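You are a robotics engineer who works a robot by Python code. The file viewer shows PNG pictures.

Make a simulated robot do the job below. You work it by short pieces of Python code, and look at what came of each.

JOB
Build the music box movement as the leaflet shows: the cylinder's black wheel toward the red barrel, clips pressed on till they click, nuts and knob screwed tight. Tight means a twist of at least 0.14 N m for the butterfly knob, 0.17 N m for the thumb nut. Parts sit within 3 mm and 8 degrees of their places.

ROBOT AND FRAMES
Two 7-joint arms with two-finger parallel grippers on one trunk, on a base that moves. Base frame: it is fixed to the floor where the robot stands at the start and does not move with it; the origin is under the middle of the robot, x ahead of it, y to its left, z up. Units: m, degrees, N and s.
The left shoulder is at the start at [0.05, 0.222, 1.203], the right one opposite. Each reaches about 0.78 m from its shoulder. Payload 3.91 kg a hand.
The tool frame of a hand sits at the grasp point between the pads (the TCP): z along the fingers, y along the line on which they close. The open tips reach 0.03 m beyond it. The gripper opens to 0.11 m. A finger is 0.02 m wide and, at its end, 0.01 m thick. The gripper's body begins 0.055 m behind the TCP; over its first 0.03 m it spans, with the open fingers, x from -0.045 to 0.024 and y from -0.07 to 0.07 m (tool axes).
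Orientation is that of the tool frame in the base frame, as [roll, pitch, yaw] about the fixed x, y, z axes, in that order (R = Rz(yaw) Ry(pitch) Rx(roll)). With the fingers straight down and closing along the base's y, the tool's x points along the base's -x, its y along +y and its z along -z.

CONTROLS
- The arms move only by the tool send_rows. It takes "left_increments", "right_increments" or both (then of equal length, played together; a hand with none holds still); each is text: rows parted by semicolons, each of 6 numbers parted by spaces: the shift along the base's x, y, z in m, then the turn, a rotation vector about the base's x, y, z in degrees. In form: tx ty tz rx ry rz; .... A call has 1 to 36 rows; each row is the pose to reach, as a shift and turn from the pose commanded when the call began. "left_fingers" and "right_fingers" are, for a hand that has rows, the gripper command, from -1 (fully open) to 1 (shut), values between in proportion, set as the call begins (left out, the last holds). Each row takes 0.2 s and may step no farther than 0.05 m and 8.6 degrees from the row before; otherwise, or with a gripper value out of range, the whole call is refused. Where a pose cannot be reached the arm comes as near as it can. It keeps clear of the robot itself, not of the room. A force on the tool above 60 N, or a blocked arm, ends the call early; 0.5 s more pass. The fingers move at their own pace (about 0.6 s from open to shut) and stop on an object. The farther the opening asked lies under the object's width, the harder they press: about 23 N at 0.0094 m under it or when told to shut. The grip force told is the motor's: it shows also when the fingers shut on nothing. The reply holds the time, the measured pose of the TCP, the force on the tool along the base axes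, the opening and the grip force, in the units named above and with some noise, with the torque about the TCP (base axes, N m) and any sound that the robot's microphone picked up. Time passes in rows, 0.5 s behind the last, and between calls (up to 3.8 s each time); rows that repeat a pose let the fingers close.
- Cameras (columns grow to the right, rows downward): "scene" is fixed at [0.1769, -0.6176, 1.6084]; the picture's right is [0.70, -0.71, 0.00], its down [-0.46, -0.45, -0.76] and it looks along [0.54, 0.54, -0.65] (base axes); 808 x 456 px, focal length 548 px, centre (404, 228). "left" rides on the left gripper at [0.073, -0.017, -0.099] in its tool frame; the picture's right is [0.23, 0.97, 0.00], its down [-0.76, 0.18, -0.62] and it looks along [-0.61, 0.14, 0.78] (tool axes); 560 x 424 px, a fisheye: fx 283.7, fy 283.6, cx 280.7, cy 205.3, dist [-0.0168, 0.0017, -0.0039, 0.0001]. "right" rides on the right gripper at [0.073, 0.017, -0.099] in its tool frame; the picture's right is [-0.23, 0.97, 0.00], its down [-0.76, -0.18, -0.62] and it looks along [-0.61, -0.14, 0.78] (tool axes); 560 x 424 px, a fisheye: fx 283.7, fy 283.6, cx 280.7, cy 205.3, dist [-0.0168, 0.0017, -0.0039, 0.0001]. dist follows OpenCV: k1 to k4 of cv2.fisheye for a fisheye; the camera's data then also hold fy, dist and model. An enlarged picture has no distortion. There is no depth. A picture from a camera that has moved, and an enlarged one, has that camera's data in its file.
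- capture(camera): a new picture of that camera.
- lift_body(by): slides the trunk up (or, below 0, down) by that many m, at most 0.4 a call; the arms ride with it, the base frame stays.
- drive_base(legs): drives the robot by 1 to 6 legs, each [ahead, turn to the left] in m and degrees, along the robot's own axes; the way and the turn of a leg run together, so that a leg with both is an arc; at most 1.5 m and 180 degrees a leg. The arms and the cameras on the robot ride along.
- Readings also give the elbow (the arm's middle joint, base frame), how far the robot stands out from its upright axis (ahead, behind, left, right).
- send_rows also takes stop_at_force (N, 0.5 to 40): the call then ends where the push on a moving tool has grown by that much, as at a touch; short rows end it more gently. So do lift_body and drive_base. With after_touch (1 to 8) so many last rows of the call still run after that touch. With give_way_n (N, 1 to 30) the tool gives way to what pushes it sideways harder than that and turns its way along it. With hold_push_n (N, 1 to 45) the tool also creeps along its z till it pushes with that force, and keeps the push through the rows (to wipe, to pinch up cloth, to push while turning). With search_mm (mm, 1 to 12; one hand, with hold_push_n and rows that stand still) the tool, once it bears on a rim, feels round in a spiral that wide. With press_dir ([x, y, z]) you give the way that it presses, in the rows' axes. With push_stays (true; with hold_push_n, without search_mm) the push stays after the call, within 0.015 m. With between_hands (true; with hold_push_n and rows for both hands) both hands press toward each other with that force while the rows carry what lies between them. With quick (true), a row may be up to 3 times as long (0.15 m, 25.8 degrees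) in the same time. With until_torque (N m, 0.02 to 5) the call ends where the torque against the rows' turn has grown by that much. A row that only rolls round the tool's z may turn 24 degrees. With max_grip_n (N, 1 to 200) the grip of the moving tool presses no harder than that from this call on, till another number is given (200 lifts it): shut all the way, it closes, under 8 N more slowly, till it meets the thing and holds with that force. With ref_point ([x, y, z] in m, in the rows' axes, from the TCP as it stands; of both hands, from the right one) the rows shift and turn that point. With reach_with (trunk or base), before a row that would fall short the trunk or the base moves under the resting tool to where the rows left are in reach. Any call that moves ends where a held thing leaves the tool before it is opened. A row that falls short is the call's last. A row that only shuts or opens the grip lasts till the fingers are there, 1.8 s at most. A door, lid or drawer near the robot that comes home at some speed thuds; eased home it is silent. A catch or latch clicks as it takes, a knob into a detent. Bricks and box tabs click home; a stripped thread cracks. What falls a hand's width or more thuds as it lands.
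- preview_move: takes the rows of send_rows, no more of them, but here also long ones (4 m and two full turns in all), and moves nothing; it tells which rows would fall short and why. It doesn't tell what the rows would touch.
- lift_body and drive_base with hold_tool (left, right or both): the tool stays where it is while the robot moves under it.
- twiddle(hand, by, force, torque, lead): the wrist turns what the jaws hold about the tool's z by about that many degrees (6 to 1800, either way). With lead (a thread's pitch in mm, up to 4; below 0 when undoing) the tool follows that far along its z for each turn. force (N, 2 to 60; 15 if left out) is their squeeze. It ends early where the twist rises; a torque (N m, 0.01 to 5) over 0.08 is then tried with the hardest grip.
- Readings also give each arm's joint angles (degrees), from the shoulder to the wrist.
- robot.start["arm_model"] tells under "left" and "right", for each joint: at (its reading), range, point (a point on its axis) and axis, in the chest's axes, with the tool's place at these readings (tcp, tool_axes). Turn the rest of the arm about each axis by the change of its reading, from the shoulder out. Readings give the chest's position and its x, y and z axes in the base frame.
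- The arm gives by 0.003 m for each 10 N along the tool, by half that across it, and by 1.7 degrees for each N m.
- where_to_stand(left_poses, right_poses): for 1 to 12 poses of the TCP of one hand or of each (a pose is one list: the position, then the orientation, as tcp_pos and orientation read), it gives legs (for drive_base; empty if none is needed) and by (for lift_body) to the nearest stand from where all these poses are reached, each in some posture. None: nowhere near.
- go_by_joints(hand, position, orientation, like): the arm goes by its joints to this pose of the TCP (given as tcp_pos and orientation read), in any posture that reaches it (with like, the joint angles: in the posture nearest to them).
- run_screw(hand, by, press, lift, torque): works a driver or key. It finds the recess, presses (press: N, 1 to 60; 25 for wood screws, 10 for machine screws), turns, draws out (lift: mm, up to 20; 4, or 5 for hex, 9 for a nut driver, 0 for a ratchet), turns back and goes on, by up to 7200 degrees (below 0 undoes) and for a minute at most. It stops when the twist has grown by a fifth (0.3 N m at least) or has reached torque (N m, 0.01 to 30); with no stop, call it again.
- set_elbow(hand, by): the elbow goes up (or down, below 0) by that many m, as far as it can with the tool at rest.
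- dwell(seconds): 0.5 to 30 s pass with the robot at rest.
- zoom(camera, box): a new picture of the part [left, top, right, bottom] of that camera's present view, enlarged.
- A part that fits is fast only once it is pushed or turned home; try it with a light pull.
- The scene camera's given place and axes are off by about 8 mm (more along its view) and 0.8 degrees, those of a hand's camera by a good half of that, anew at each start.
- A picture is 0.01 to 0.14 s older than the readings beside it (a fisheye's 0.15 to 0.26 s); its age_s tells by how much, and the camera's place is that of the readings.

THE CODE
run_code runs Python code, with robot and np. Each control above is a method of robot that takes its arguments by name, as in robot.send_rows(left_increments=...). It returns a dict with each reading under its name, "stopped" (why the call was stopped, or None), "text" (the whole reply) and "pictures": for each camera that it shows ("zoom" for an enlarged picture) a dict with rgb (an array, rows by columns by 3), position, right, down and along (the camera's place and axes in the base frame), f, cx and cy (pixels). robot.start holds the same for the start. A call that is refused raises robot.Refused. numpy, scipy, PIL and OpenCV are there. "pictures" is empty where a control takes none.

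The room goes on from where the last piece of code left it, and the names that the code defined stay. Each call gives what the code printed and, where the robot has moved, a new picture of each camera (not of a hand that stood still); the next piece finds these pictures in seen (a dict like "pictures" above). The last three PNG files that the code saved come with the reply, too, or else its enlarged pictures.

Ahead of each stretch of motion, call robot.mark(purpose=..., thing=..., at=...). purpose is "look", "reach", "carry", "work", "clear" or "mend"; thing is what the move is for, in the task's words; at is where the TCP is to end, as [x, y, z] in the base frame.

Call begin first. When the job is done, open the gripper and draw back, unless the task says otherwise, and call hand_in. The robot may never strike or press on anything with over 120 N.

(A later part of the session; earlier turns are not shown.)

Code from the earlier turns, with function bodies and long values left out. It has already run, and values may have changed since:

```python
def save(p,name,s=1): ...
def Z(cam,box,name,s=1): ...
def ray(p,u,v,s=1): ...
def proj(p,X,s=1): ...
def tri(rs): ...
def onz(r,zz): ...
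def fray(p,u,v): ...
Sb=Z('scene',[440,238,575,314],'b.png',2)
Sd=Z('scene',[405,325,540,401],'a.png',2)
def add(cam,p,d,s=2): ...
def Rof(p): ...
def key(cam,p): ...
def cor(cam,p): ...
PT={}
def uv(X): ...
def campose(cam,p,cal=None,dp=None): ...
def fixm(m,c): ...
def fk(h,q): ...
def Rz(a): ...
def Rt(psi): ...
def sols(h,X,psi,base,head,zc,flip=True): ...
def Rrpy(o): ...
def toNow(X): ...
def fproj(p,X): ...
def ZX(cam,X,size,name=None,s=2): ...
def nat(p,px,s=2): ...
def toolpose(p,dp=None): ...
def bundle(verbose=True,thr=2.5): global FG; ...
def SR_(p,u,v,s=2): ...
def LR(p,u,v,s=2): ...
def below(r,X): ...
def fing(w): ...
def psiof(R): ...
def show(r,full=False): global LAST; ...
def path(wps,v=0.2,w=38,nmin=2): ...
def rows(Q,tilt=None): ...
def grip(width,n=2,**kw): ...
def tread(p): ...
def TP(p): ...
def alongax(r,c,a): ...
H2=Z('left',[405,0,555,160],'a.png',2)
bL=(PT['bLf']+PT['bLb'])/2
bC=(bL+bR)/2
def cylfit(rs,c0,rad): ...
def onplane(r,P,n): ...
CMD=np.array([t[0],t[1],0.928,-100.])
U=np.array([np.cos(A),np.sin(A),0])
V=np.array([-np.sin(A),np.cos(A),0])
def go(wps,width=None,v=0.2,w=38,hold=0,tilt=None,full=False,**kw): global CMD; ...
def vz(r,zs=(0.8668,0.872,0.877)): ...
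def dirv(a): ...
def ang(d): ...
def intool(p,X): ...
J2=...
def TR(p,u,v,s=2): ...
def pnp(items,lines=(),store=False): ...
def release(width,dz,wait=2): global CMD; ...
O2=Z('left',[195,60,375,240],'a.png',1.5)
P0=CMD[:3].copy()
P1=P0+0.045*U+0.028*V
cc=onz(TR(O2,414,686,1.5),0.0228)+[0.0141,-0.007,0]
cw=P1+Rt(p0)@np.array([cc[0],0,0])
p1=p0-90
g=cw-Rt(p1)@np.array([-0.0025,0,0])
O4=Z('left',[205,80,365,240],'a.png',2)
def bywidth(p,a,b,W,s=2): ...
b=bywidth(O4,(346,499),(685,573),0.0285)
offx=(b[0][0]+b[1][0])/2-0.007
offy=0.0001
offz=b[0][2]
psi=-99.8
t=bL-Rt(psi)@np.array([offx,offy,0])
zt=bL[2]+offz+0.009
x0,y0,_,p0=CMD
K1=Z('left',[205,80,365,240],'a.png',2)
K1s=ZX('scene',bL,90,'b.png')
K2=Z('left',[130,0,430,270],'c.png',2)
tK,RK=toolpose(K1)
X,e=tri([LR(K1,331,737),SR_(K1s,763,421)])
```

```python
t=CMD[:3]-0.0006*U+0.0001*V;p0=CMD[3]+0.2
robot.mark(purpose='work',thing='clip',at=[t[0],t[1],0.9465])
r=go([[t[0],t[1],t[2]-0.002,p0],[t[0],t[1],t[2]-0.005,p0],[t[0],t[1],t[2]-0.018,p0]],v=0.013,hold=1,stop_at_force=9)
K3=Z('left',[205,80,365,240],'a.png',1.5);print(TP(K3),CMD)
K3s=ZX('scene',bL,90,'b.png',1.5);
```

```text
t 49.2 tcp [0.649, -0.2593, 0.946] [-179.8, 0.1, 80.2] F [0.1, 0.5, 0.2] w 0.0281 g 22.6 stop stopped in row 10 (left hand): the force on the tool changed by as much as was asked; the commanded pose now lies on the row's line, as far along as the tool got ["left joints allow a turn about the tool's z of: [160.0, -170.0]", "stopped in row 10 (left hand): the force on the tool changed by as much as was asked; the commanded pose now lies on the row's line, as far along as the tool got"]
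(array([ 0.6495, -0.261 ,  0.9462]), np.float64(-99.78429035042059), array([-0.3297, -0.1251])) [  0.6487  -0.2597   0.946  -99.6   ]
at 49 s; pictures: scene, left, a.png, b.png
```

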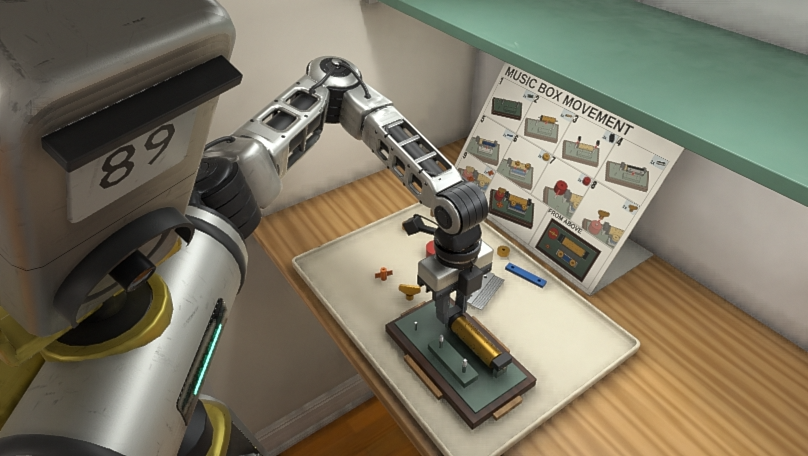

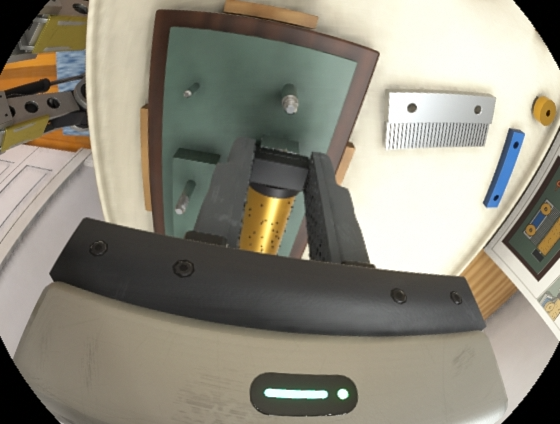

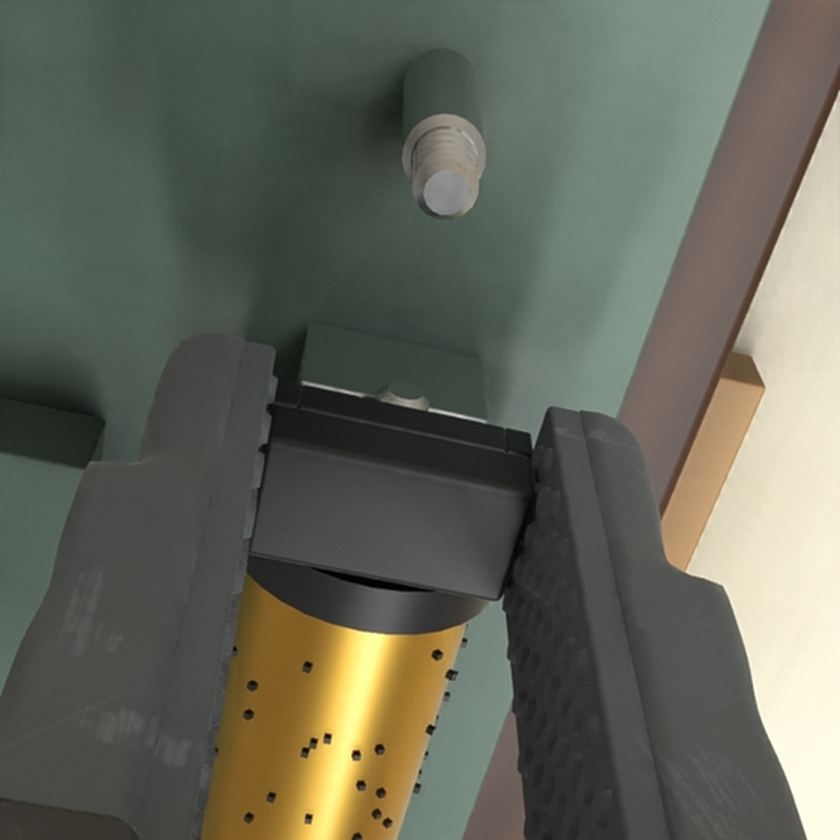

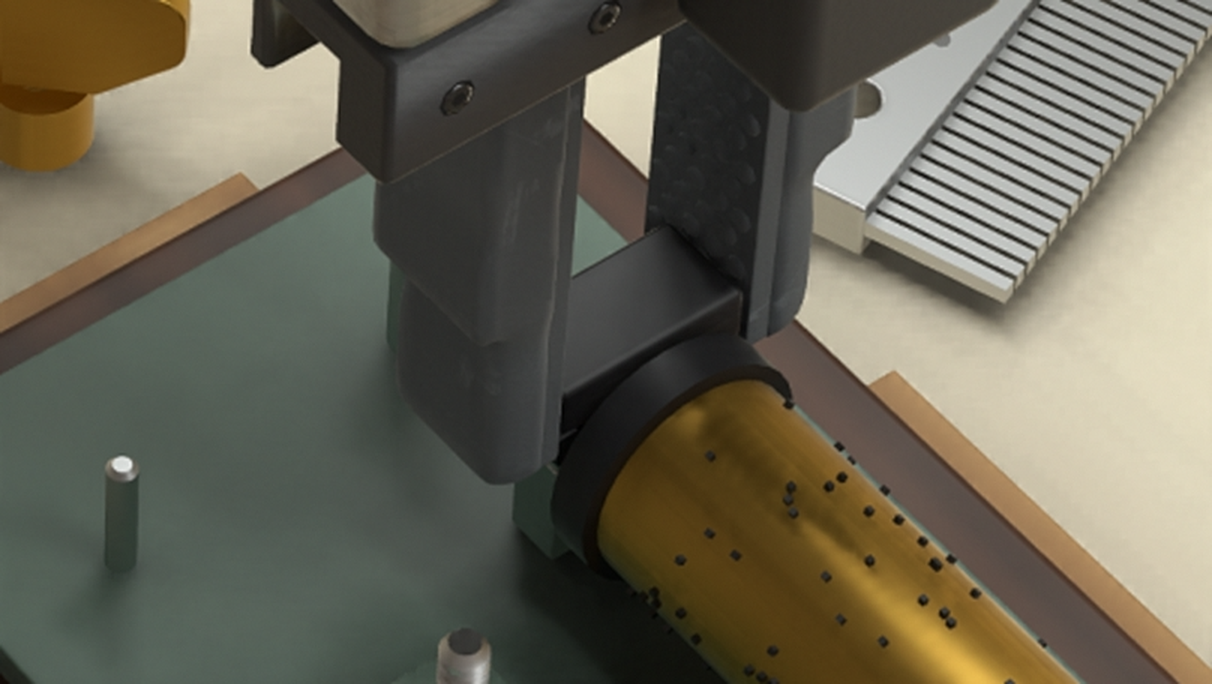

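```python
x0,y0,z0,p0=CMD
r=go([[x0,y0,z0-0.005,p0]],v=0.015,hold=2);print(r.get('left_mean force'))
K4s=ZX('scene',bL,90,'b.png',1.5);
```

```text
t 50.5 tcp [0.6489, -0.2593, 0.9461] [-179.8, 0.2, 80.0] F [0.1, 2.0, 12.4] w 0.0281 g 23.4 stop None ["left joints allow a turn about the tool's z of: [160.0, -170.0]", 'heard: snap']
[0.12, 2.45, 12.24]
at 51 s; pictures: scene, b.png
```

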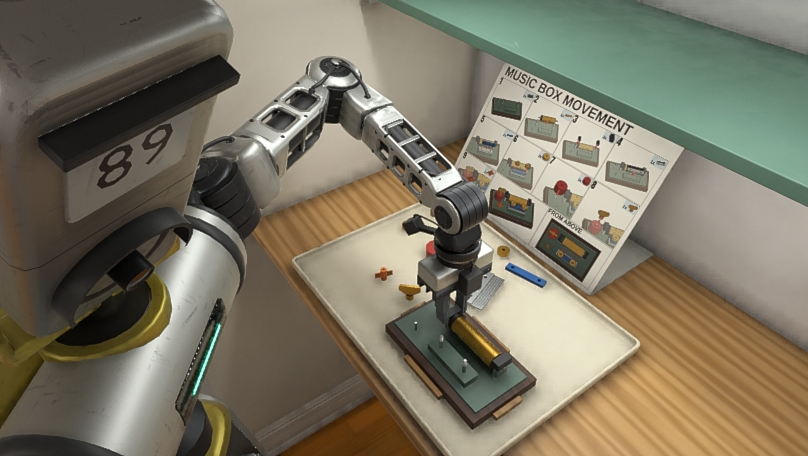

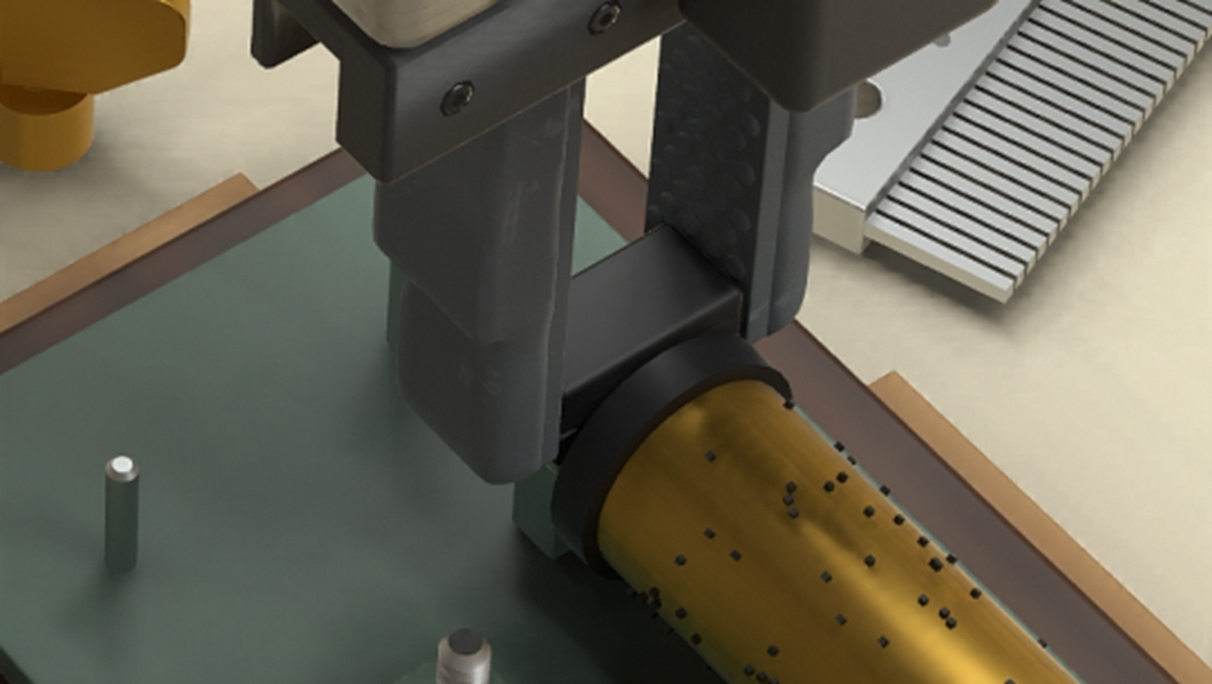

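```python
r=go([[x0,y0,z0+0.0017,p0]],v=0.03,hold=2);print(r.get('left_mean force'))
assert r['left_mean force'][2]<-1.2
cb=(PT['combA']+PT['combB'])/2;ac=ang(PT['combB']-PT['combA'])
print(cb,ac,[Rz(-ac)@(onz(LR(H2,*px),cb[2])-cb) for px in ((275,679),(734,603),(657,741),(253,800),(233,898),(591,850))])
robot.mark(purpose='clear',thing='clip',at=[CMD[0],CMD[1],CMD[2]+0.02])
grip(0.04,1)
robot.mark(purpose='reach',thing='comb',at=[cb[0],cb[1],0.915])
x0,y0,z0,p0=CMD
go([[x0,y0,0.975,p0],[x0+0.04,y0+0.01,0.985,p0+6],[cb[0],cb[1],0.96,ac-90],[cb[0],cb[1],0.915,ac-90]],width=0.094,v=0.13,hold=1)
C1=Z('left',[150,40,410,270],'a.png',2);print(TP(C1),CMD)
ZX('scene',bC,135,'b.png',1.5);
```

```text
t 51.6 tcp [0.649, -0.2594, 0.9461] [-179.5, 0.0, 80.0] F [-1.4, 2.2, -2.8] w 0.0281 g 22.9 stop None ["left joints allow a turn about the tool's z of: [160.0, -170.0]"]
[-1.62, 1.65, -2.54]
[ 0.762  -0.2301  0.8753] 9.918879926294352 [array([-0.045 ,  0.0107,  0.    ]), array([0.0446, 0.0109, 0.    ]), array([ 0.0439, -0.0107,  0.    ]), array([-0.0443, -0.0107,  0.    ]), array([-0.0442, -0.0317,  0.    ]), array([ 0.042 , -0.0316,  0.    ])]
t 52.2 tcp [0.6494, -0.2617, 0.9466] [-179.7, -0.1, 80.1] F [-0.2, 0.1, -0.3] w 0.04 g 0.0 stop None ["left joints allow a turn about the tool's z of: [160.0, -170.0]"]
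t 54.4 tcp [0.7632, -0.2316, 0.9139] [-179.6, 0.2, 99.3] F [0.5, 0.1, -0.9] w 0.094 g 0.0 stop None ["left joints allow a turn about the tool's z of: [160.0, -180.0]"]
(array([ 0.7624, -0.2311,  0.9141]), np.float64(-80.65080826037905), array([-0.2816, -0.2513])) [  0.762   -0.2301   0.915  -80.0811]
at 54 s; pictures: scene, left, a.png, b.png
```

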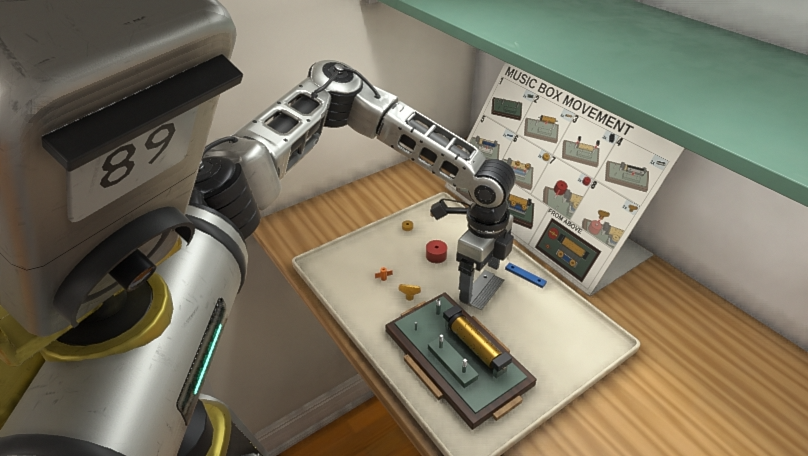

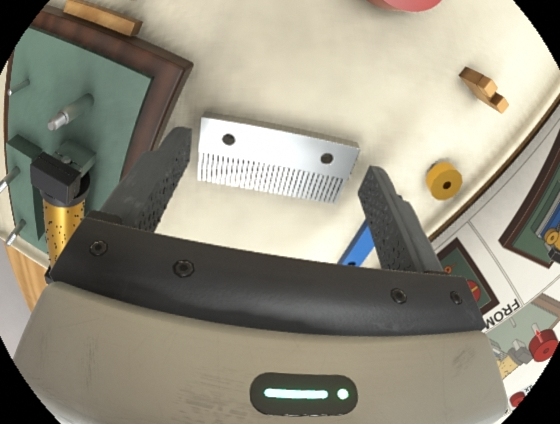

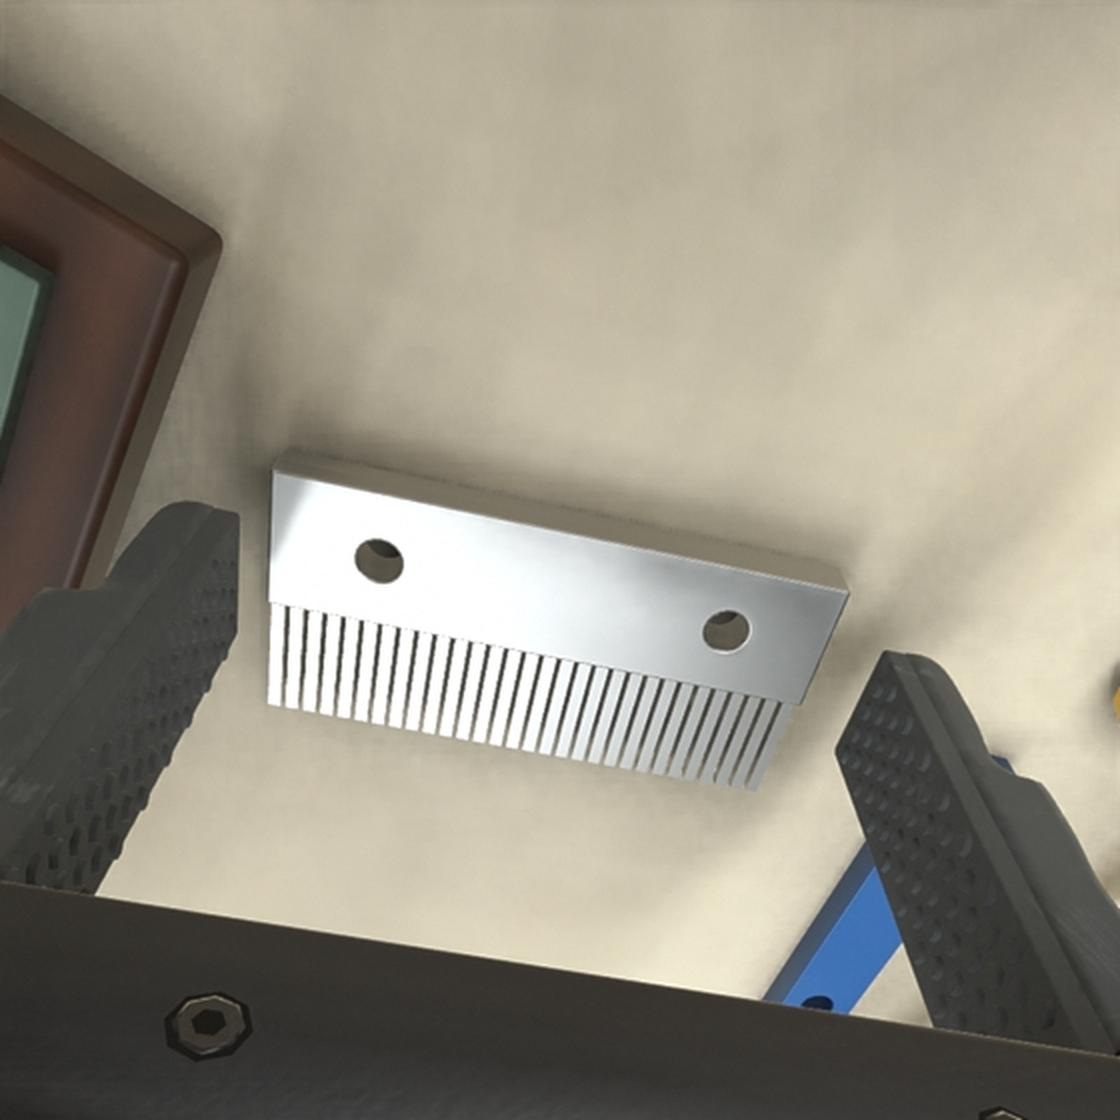

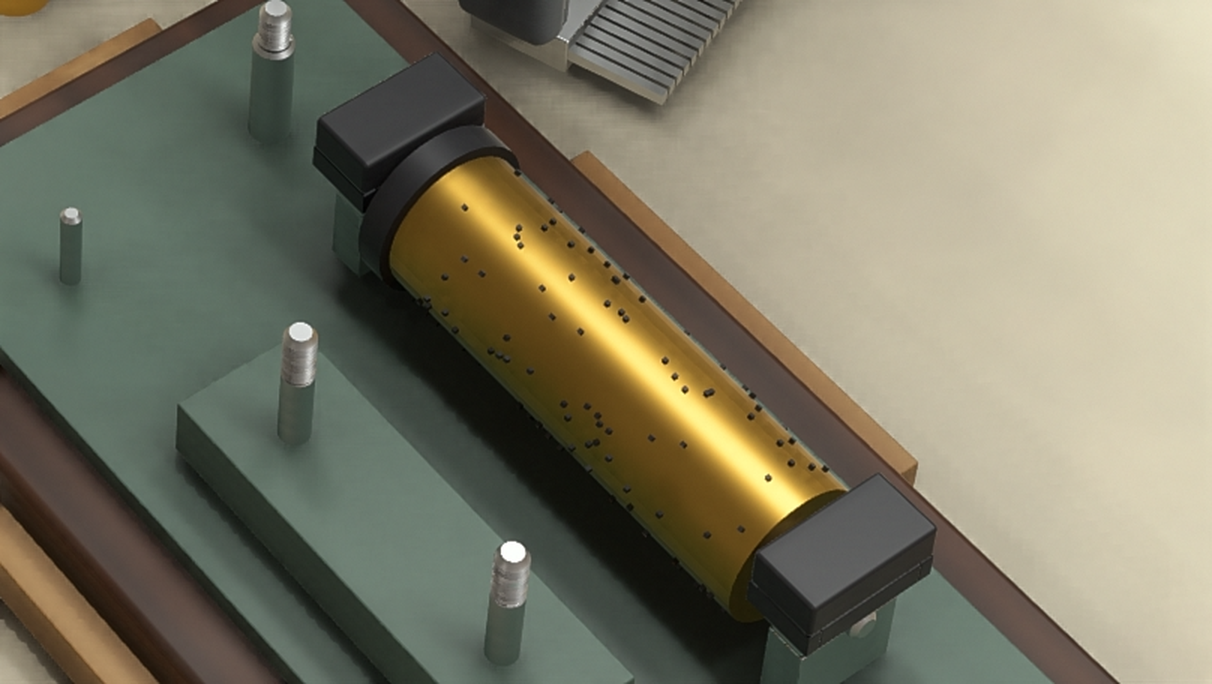

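```python
b=bywidth(C1,(379,561),(726,632),0.056);print(b)
pnp([(C1,'combA',(379,561)),(C1,'combB',(726,632)),(C1,'plateBL',(42,284))])
e=cb-toolpose(C1)[0]
tg=[CMD[0]+0.6*e[0],CMD[1]+0.6*e[1],0.8992,CMD[3]+0.3]
robot.mark(purpose='reach',thing='comb',at=tg[:3])
r=go([tg],width=0.098,v=0.025,stop_at_force=5)
if not r['stopped']: grip(0.0,2)
C2=Z('left',[170,60,390,250],'a.png',2);print(TP(C2),CMD)
```

```text
(array([ 0.0011, -0.029 ,  0.0416]), array([0.0014, 0.0269, 0.0416]))
pnp res mm [ 0.04  0.09  0.17  0.08 -0.18 -0.08] dp [ 0.81  0.08  2.47 -0.69 -0.92  0.65]
tool (array([ 0.7634, -0.2311,  0.9166]), np.float64(-80.61375827890502), array([-0.2289, -0.2912])) -CMD [ 1.36 -0.95  1.61]
t 55.8 tcp [0.7615, -0.2292, 0.8989] [-179.7, 0.2, 99.9] F [-0.3, -0.1, -0.4] w 0.0982 g 0.1 stop None ["left joints allow a turn about the tool's z of: [160.0, -180.0]"]
t 56.6 tcp [0.7614, -0.2292, 0.8989] [-179.7, 0.2, 99.9] F [0.1, -0.4, -0.8] w 0.0893 g 23.2 stop None ["left joints allow a turn about the tool's z of: [160.0, -180.0]"]
(array([ 0.761 , -0.2299,  0.8993]), np.float64(-80.10335604974291), array([-0.3356, -0.1005])) [  0.7612  -0.2296   0.8992 -79.7811]
at 57 s; pictures: scene, left, a.png
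```

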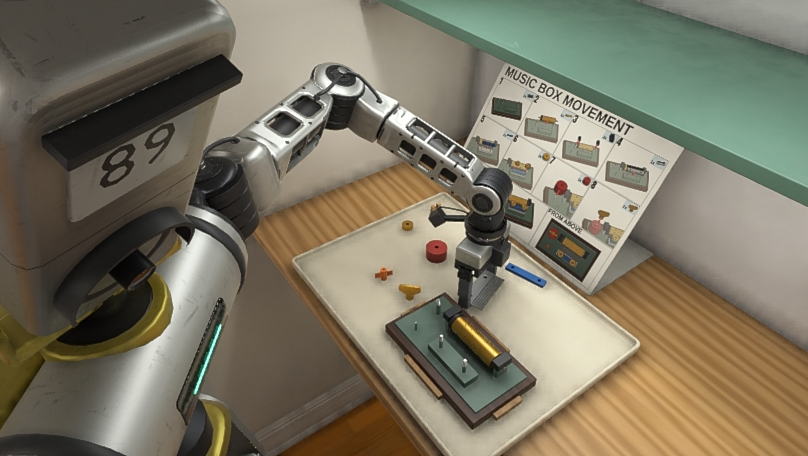

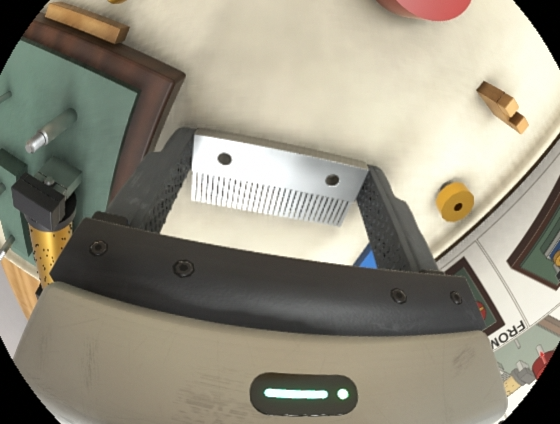

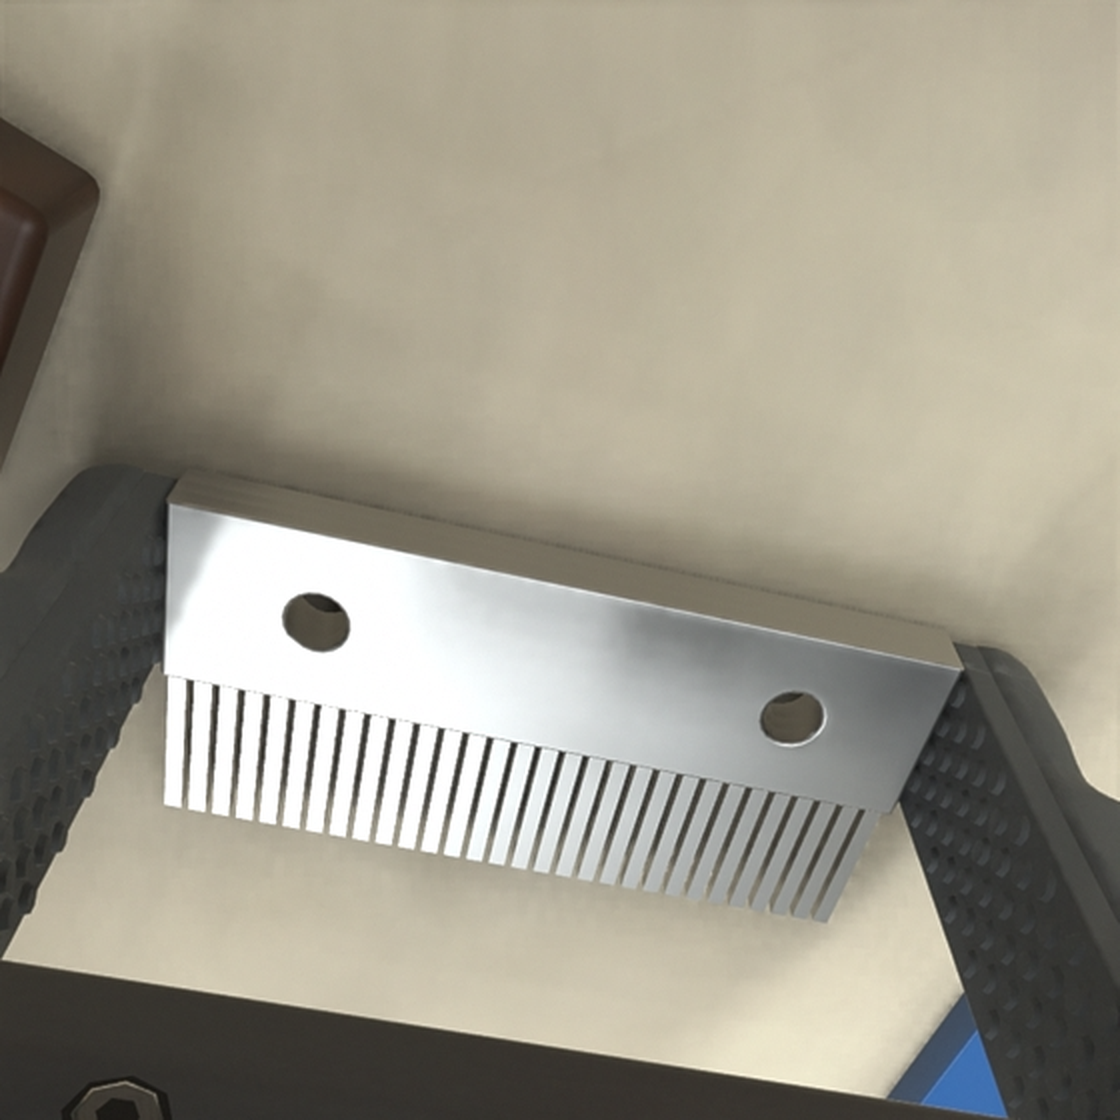

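```python
hb=bywidth(C2,(316.5,622),(793.5,718),0.056);print(hb)
hc=(hb[0]+hb[1])/2
sC=(PT['studL']+PT['studR'])/2;sa=ang(PT['studL']-PT['studR']);print(sC,sa)
psi=sa-ang(Rt(0)@(hb[1]-hb[0]));print(psi)
t=sC-Rt(psi)@np.array([hc[0],hc[1],0]);zt=sC[2]+hc[2]+0.008+0.005
robot.mark(purpose='carry',thing='comb',at=[t[0],t[1],zt])
x0,y0,_,p0=CMD
go([[x0,y0,0.93,p0],[x0,y0,0.99,p0+10],[t[0],t[1],1.0,psi],[t[0],t[1],0.98,psi],[t[0],t[1],zt,psi]],v=0.14,hold=2,full=True)
D1=Z('left',[170,60,390,250],'a.png',2);print(TP(D1),CMD)
D1s=ZX('scene',sC,120,'b.png');
D2=Z('left',[100,30,520,270],'c.png',2)
```

```text
(array([-0.0006, -0.0277,  0.023 ]), array([-0.0007,  0.0283,  0.023 ]))
[ 0.5903 -0.3137  0.9296] 80.116757406441
-9.79084217315176
time_s: 60.1
left_tcp_pos: [0.5919, -0.3158, 0.9637]
left_orientation: [-179.5, -0.1, 169.7]
left_contact_force: [0.2, -0.8, -1.0]
left_mean force: [0.27, 0.34, -1.6]
left_torque: [-0.04, 0.01, 0.01]
left_width: 0.0893
left_grasp_force: 22.8
left_joint angles: [102.3, 59.7, -114.3, 124.8, 87.3, -74.9, 101.7]
left_elbow: [0.6757, -0.0493, 1.2306]
left joints allow a turn about the tool's z of: [270.0, -70.0]
robot x, y, heading: [0.1864, -0.2047, -47.9]
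(array([ 0.5914, -0.3155,  0.9638]), np.float64(-10.295443876602317), array([-0.1429, -0.3768])) [ 0.5896 -0.3138  0.9656 -9.7908]
at 60 s; pictures: scene, left, a.png, b.png, c.png
```

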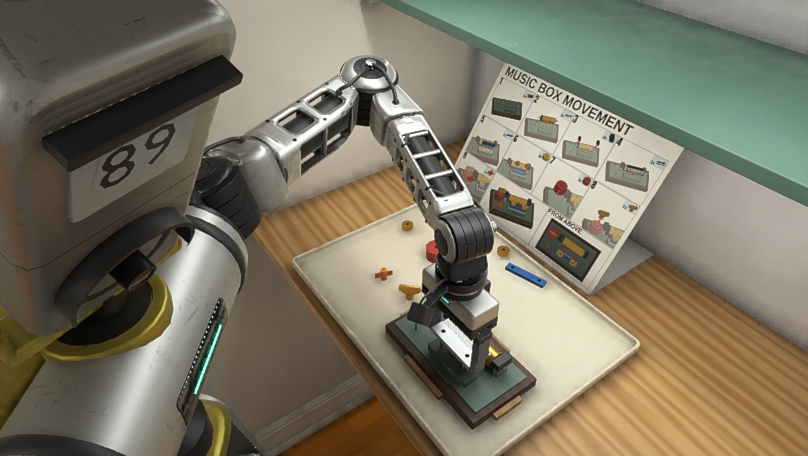

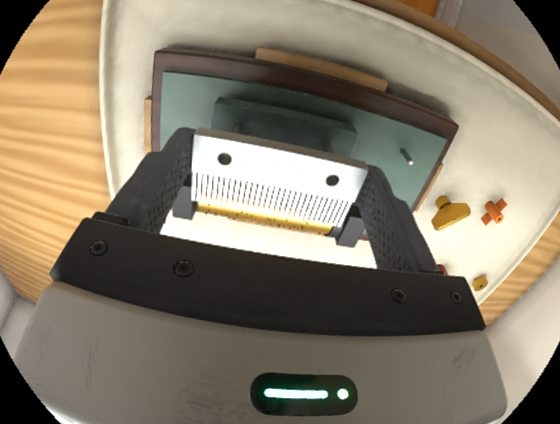

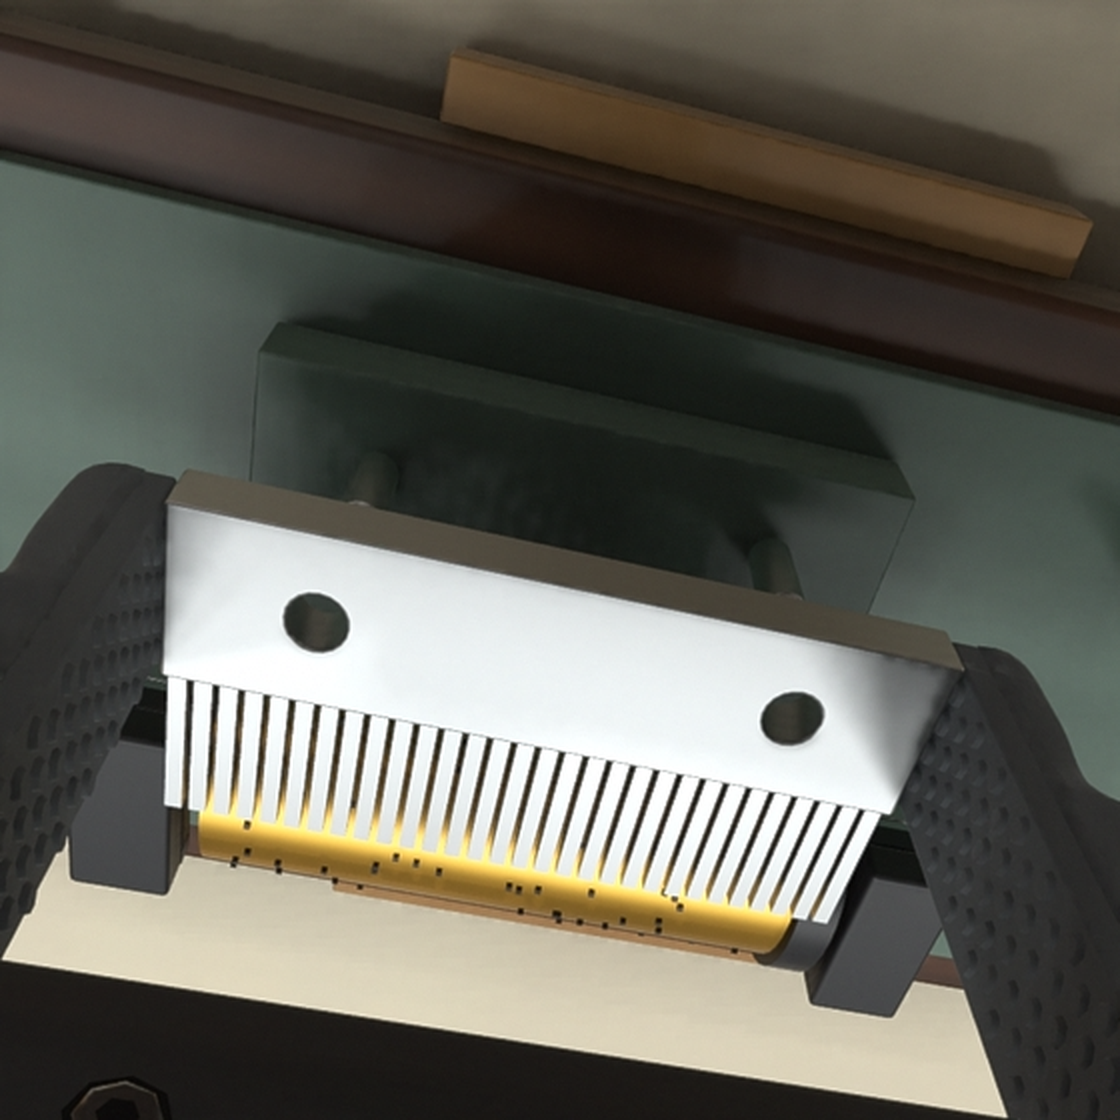

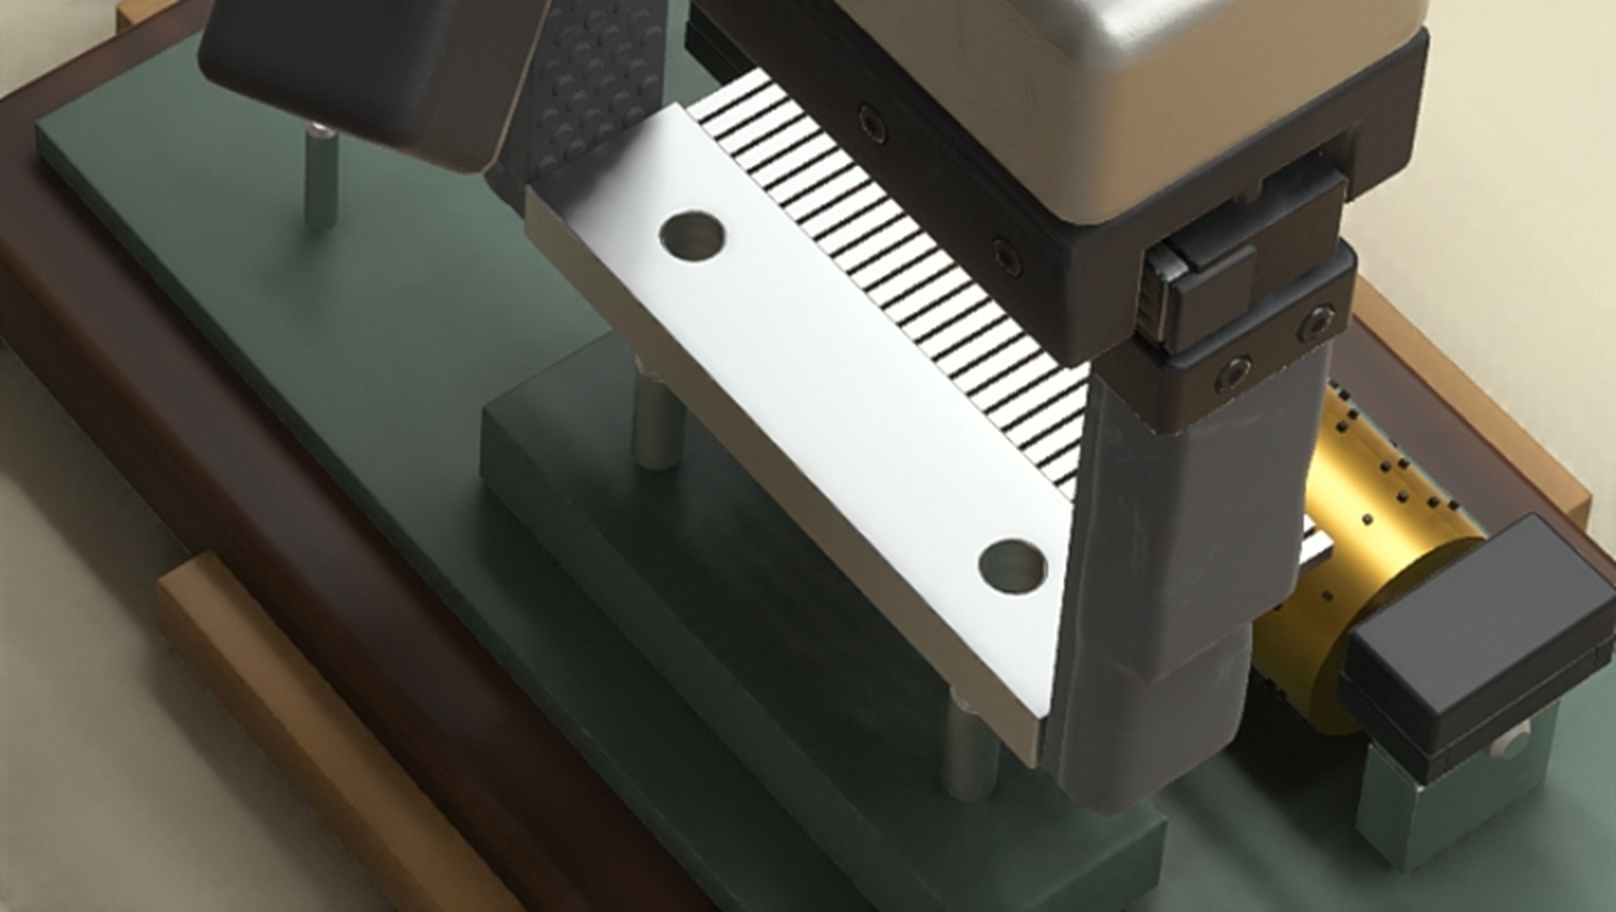

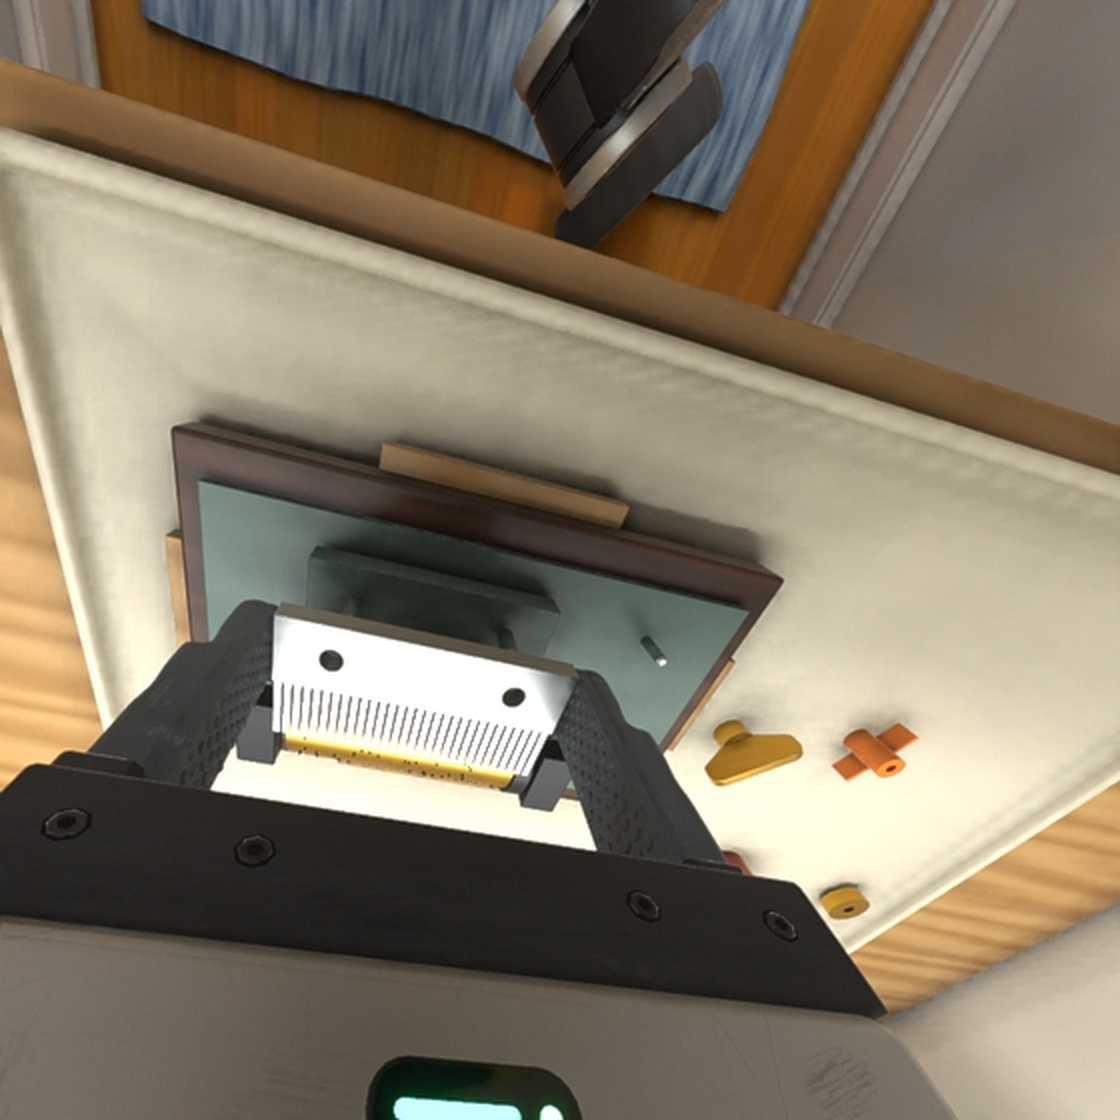

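```python
pnp([(D1,'benchFR',(259,349)),(D1,'benchFL',(915,499)),(D2,'plateFR',(198,482)),(D2,'plateFL',(748,611)),(D2,'pin',(662,662)),(D2,'fan',(890,769)),(D2,'nut1',(849,909))],[],True)
tK,RK=toolpose(D1)
print('holes top - stud',uv(tK+RK@hb[0]-PT['studR']),uv(tK+RK@hb[1]-PT['studL']))
zh=(tK+RK@hc)[2]
print('scene',uv(onz(SR_(D1s,1013,566),zh)-PT['studR']),uv(onz(SR_(D1s,692.5,236),zh)-PT['studL']))
X,e=tri([LR(D1,316.5,622),SR_(D1s,1013,566)]);print(uv(X-PT['studR']),e)
X,e=tri([LR(D1,793,718),SR_(D1s,692.5,236)]);print(uv(X-PT['studL']),e)
print('hole dia',np.linalg.norm(onz(SR_(D1s,978,566),zh)-onz(SR_(D1s,1048,566),zh)),'stud dia',np.linalg.norm(onz(SR_(Sd,693,440),0.927)-onz(SR_(Sd,742,440),0.927)))
```

```text
pnp res mm [-0.02  0.4  -0.18 -0.14  0.05 -0.31  0.15  0.26 -0.04  0.09  0.2  -0.43 -0.14  0.15] dp [-0.29  0.09  1.2   1.28  1.14  0.38]
tool (array([ 0.591 , -0.3152,  0.9649]), np.float64(-10.273213416307216), array([-0.208 , -0.3034])) -CMD [ 1.39 -1.4  -0.7 ]
holes top - stud [ 0.0013 -0.0013  0.0125] [ 0.0018 -0.0013  0.0121]
scene [ 0.0016 -0.0019  0.0123] [ 0.0017 -0.0021  0.0123]
[ 0.002  -0.0014  0.0114] [0.0, 0.0]
[ 0.0031 -0.0006  0.0098] [0.0, 0.0]
hole dia 0.007596215232000873 stud dia 0.006055795165262693
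at 60 s; pictures: none, as the robot has not moved
```

```python
t=CMD[:3]-0.001*U+0.001*V;p0=CMD[3]+0.3
robot.mark(purpose='carry',thing='comb',at=[t[0],t[1],0.933])
r=go([[t[0],t[1],t[2]-0.001,p0],[t[0],t[1],t[2]-0.004,p0],[t[0],t[1],0.931,p0]],v=0.018,hold=1,stop_at_force=5)
D3=Z('left',[170,60,390,250],'a.png',1.5);print(TP(D3),CMD)
ZX('scene',sC,120,'b.png',1.5);
```

```text
t 63.0 tcp [0.5895, -0.3126, 0.9352] [-179.6, -0.1, 170.2] F [0.4, -0.1, -1.4] w 0.0893 g 23.0 stop stopped in row 12 (left hand): the force on the tool changed by as much as was asked; the commanded pose now lies on the row's line, as far along as the tool got ["left joints allow a turn about the tool's z of: [270.0, -70.0]", "stopped in row 12 (left hand): the force on the tool changed by as much as was asked; the commanded pose now lies on the row's line, as far along as the tool got"]
(array([ 0.5892, -0.3124,  0.9361]), np.float64(-9.801930484537513), array([-0.1694, -0.303 ])) [ 0.5888 -0.3127  0.9352 -9.4908]
at 63 s; pictures: scene, left, a.png, b.png
```

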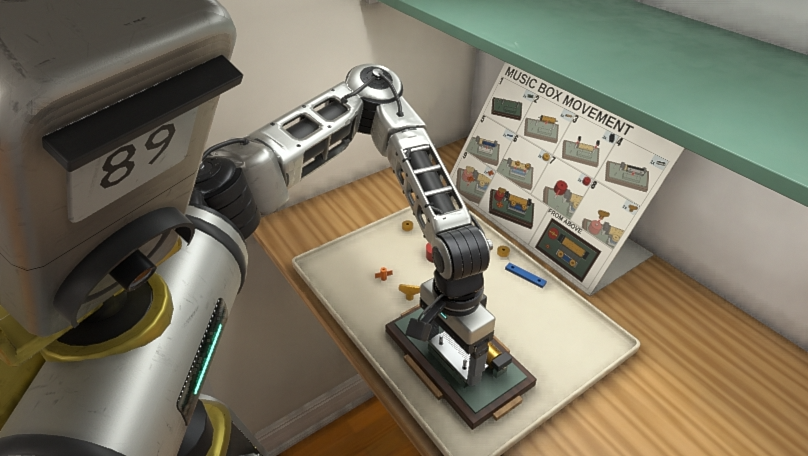

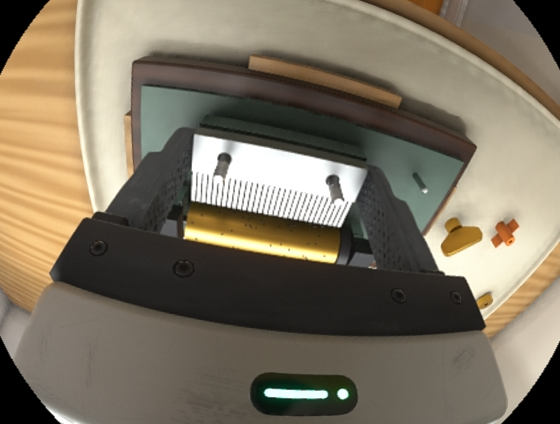

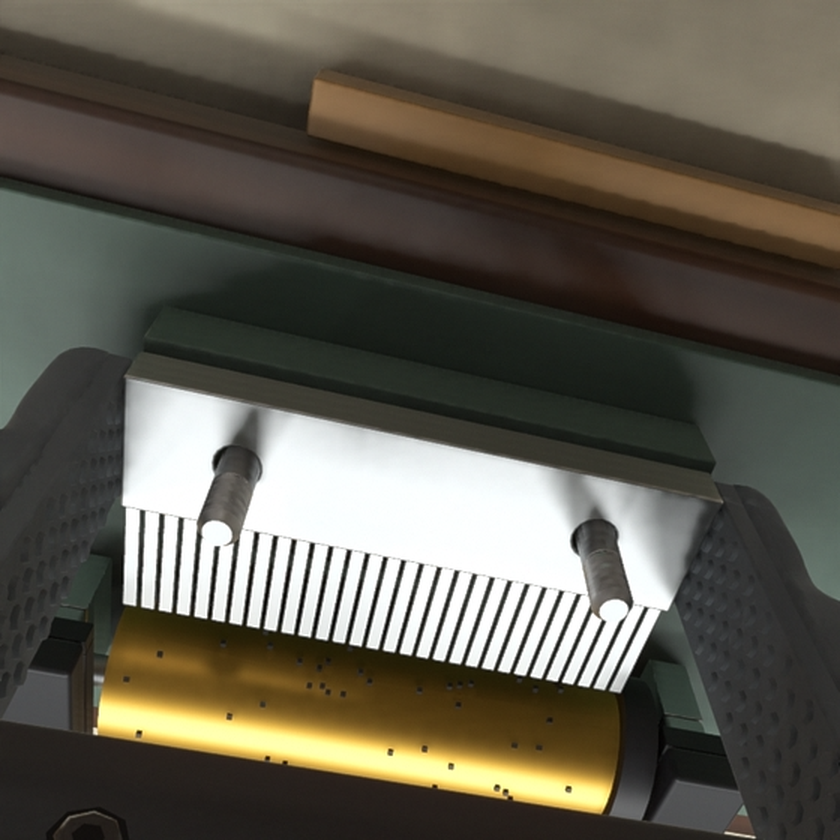

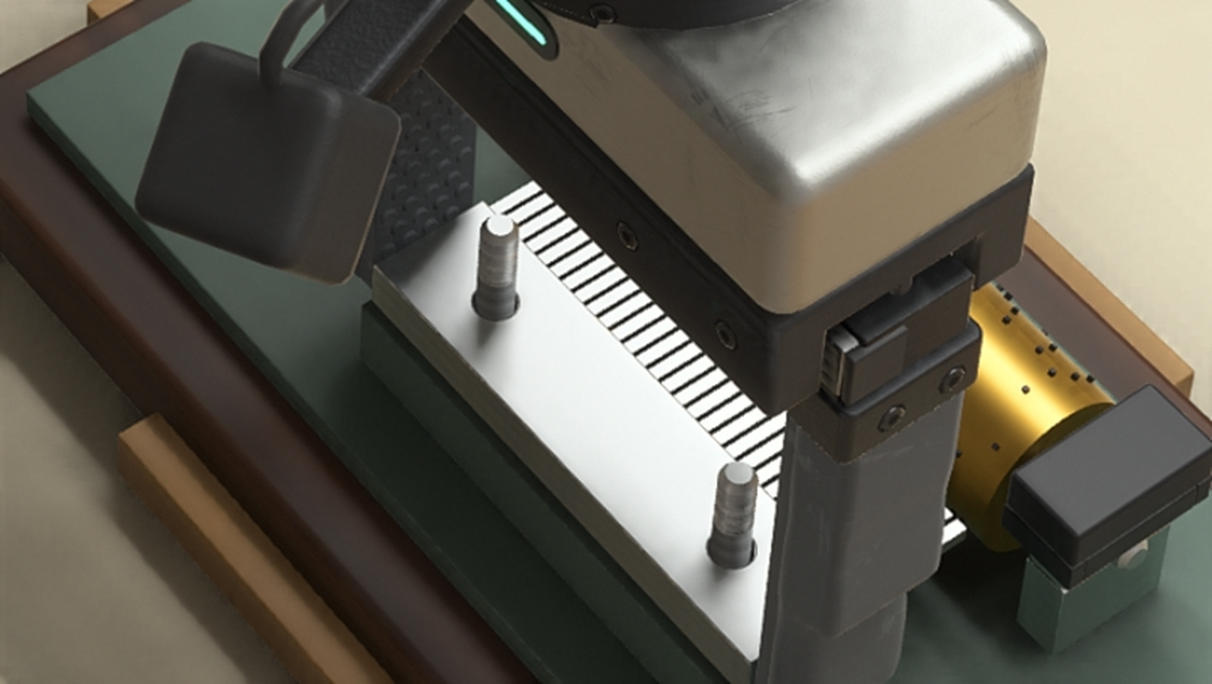

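```python
k=2/1.5
pnp([(D3,'studR',(216.5*k,533*k)),(D3,'studL',(612.5*k,609*k)),(D3,'benchFR',(142*k,339*k)),(D3,'benchFL',(715*k,460*k))])
tK,RK=toolpose(D3)
print('holes top - stud',uv(tK+RK@hb[0]-PT['studR']),uv(tK+RK@hb[1]-PT['studL']),'top z',(tK+RK@hc)[2])
Xc=onz(TR(D1,168,502),hc[2]);print('thickness',below(TR(D1,187,470),Xc)[2]-hc[2])
print('scene: hole z',below(SR_(ZX('scene',sC,120),732,548,1.5),PT['studR']))
br=(PT['barA']+PT['barB'])/2;ab=ang(PT['barA']-PT['barB'])
print(br,ab,[Rz(-ab)@(onz(SR_(Sb,*px),br[2])-br) for px in ((831,292),(1280,517),(1230,573),(780,346))])
```

```text
pnp res mm [-0.11  0.03  0.03  0.04  0.18 -0.19 -0.16  0.1 ] dp [ 0.16 -1.12 -1.24  0.38  0.18 -3.67]
tool (array([ 0.5894, -0.3138,  0.9348]), np.float64(-10.012273345624386), array([-0.1809, -0.2806])) -CMD [ 0.59 -1.09 -0.4 ]
holes top - stud [-0.0004 -0.0001 -0.0176] [-0.0002 -0.0001 -0.018 ] top z 0.911781326772337
thickness 0.008391827704838137
scene: hole z [ 0.5858 -0.3417  0.9113]
[ 0.85   -0.2733  0.8742] 95.41492652306779 [array([ 0.0396, -0.0075,  0.    ]), array([-0.04  , -0.0076,  0.    ]), array([-0.0398,  0.0079,  0.    ]), array([0.0395, 0.0083, 0.    ])]
at 63 s; pictures: 156_zoom.png
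```

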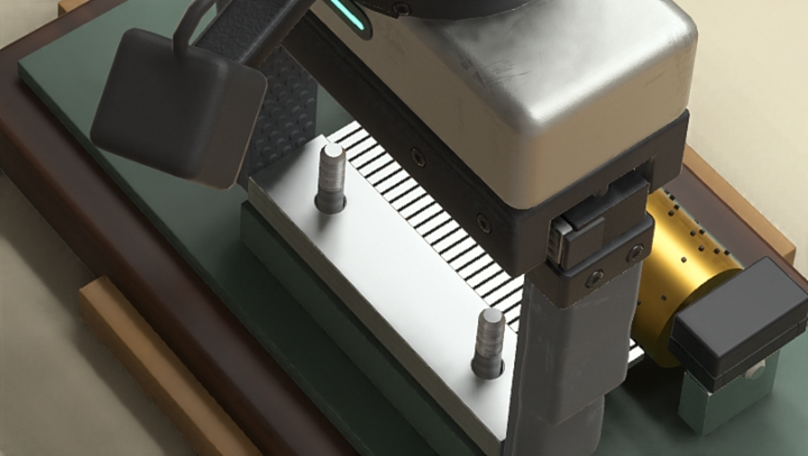

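```python
print('back rim',uv(onz(SR_(Sb,1200,345),0.872)),'leaflet foot',uv(onz(SR_(Sb,1200,250),0.862)))
robot.mark(purpose='clear',thing='comb',at=[CMD[0],CMD[1],0.97])
go([CMD+[0,0,-0.0012,0]],width=0.096,v=0.03)
x0,y0,z0,p0=CMD
robot.mark(purpose='reach',thing='blue bar',at=[br[0],br[1],0.914])
go([[x0,y0,0.96,p0],[x0,y0,0.995,p0],[br[0],br[1],0.975,ab-90],[br[0],br[1],0.935,ab-90],[br[0],br[1],0.914,ab-90]],v=0.17,hold=1,full=True)
C1=Z('left',[150,40,410,270],'a.png',2);print(TP(C1),CMD)
E1s=ZX('scene',(sC+bC)/2,135,'b.png',2);
```

```text
back rim [ 0.9221 -0.1241  0.872 ] leaflet foot [ 0.9472 -0.1021  0.862 ]
t 63.8 tcp [0.5896, -0.3127, 0.9349] [-179.6, -0.1, 170.2] F [0.0, 0.7, -0.4] w 0.0965 g 0.0 stop None ["left joints allow a turn about the tool's z of: [270.0, -70.0]"]
time_s: 67.0
left_tcp_pos: [0.8505, -0.2753, 0.9124]
left_orientation: [-179.8, 0.1, -175.1]
left_contact_force: [-0.2, 0.2, -0.3]
left_torque: [0.0, 0.02, 0.03]
left_width: 0.0965
left_grasp_force: 0.0
left_joint angles: [90.6, 57.6, -112.0, 67.1, 99.0, -70.2, 60.5]
left_elbow: [0.6771, -0.0586, 1.1944]
left joints allow a turn about the tool's z of: [230.0, -110.0]
robot x, y, heading: [0.1864, -0.2047, -47.9]
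(array([ 0.8499, -0.2745,  0.9126]), np.float64(4.994447601929711), array([ 0.094 , -0.1716])) [ 0.85   -0.2733  0.914   5.4149]
at 67 s; pictures: scene, left, a.png, b.png
```

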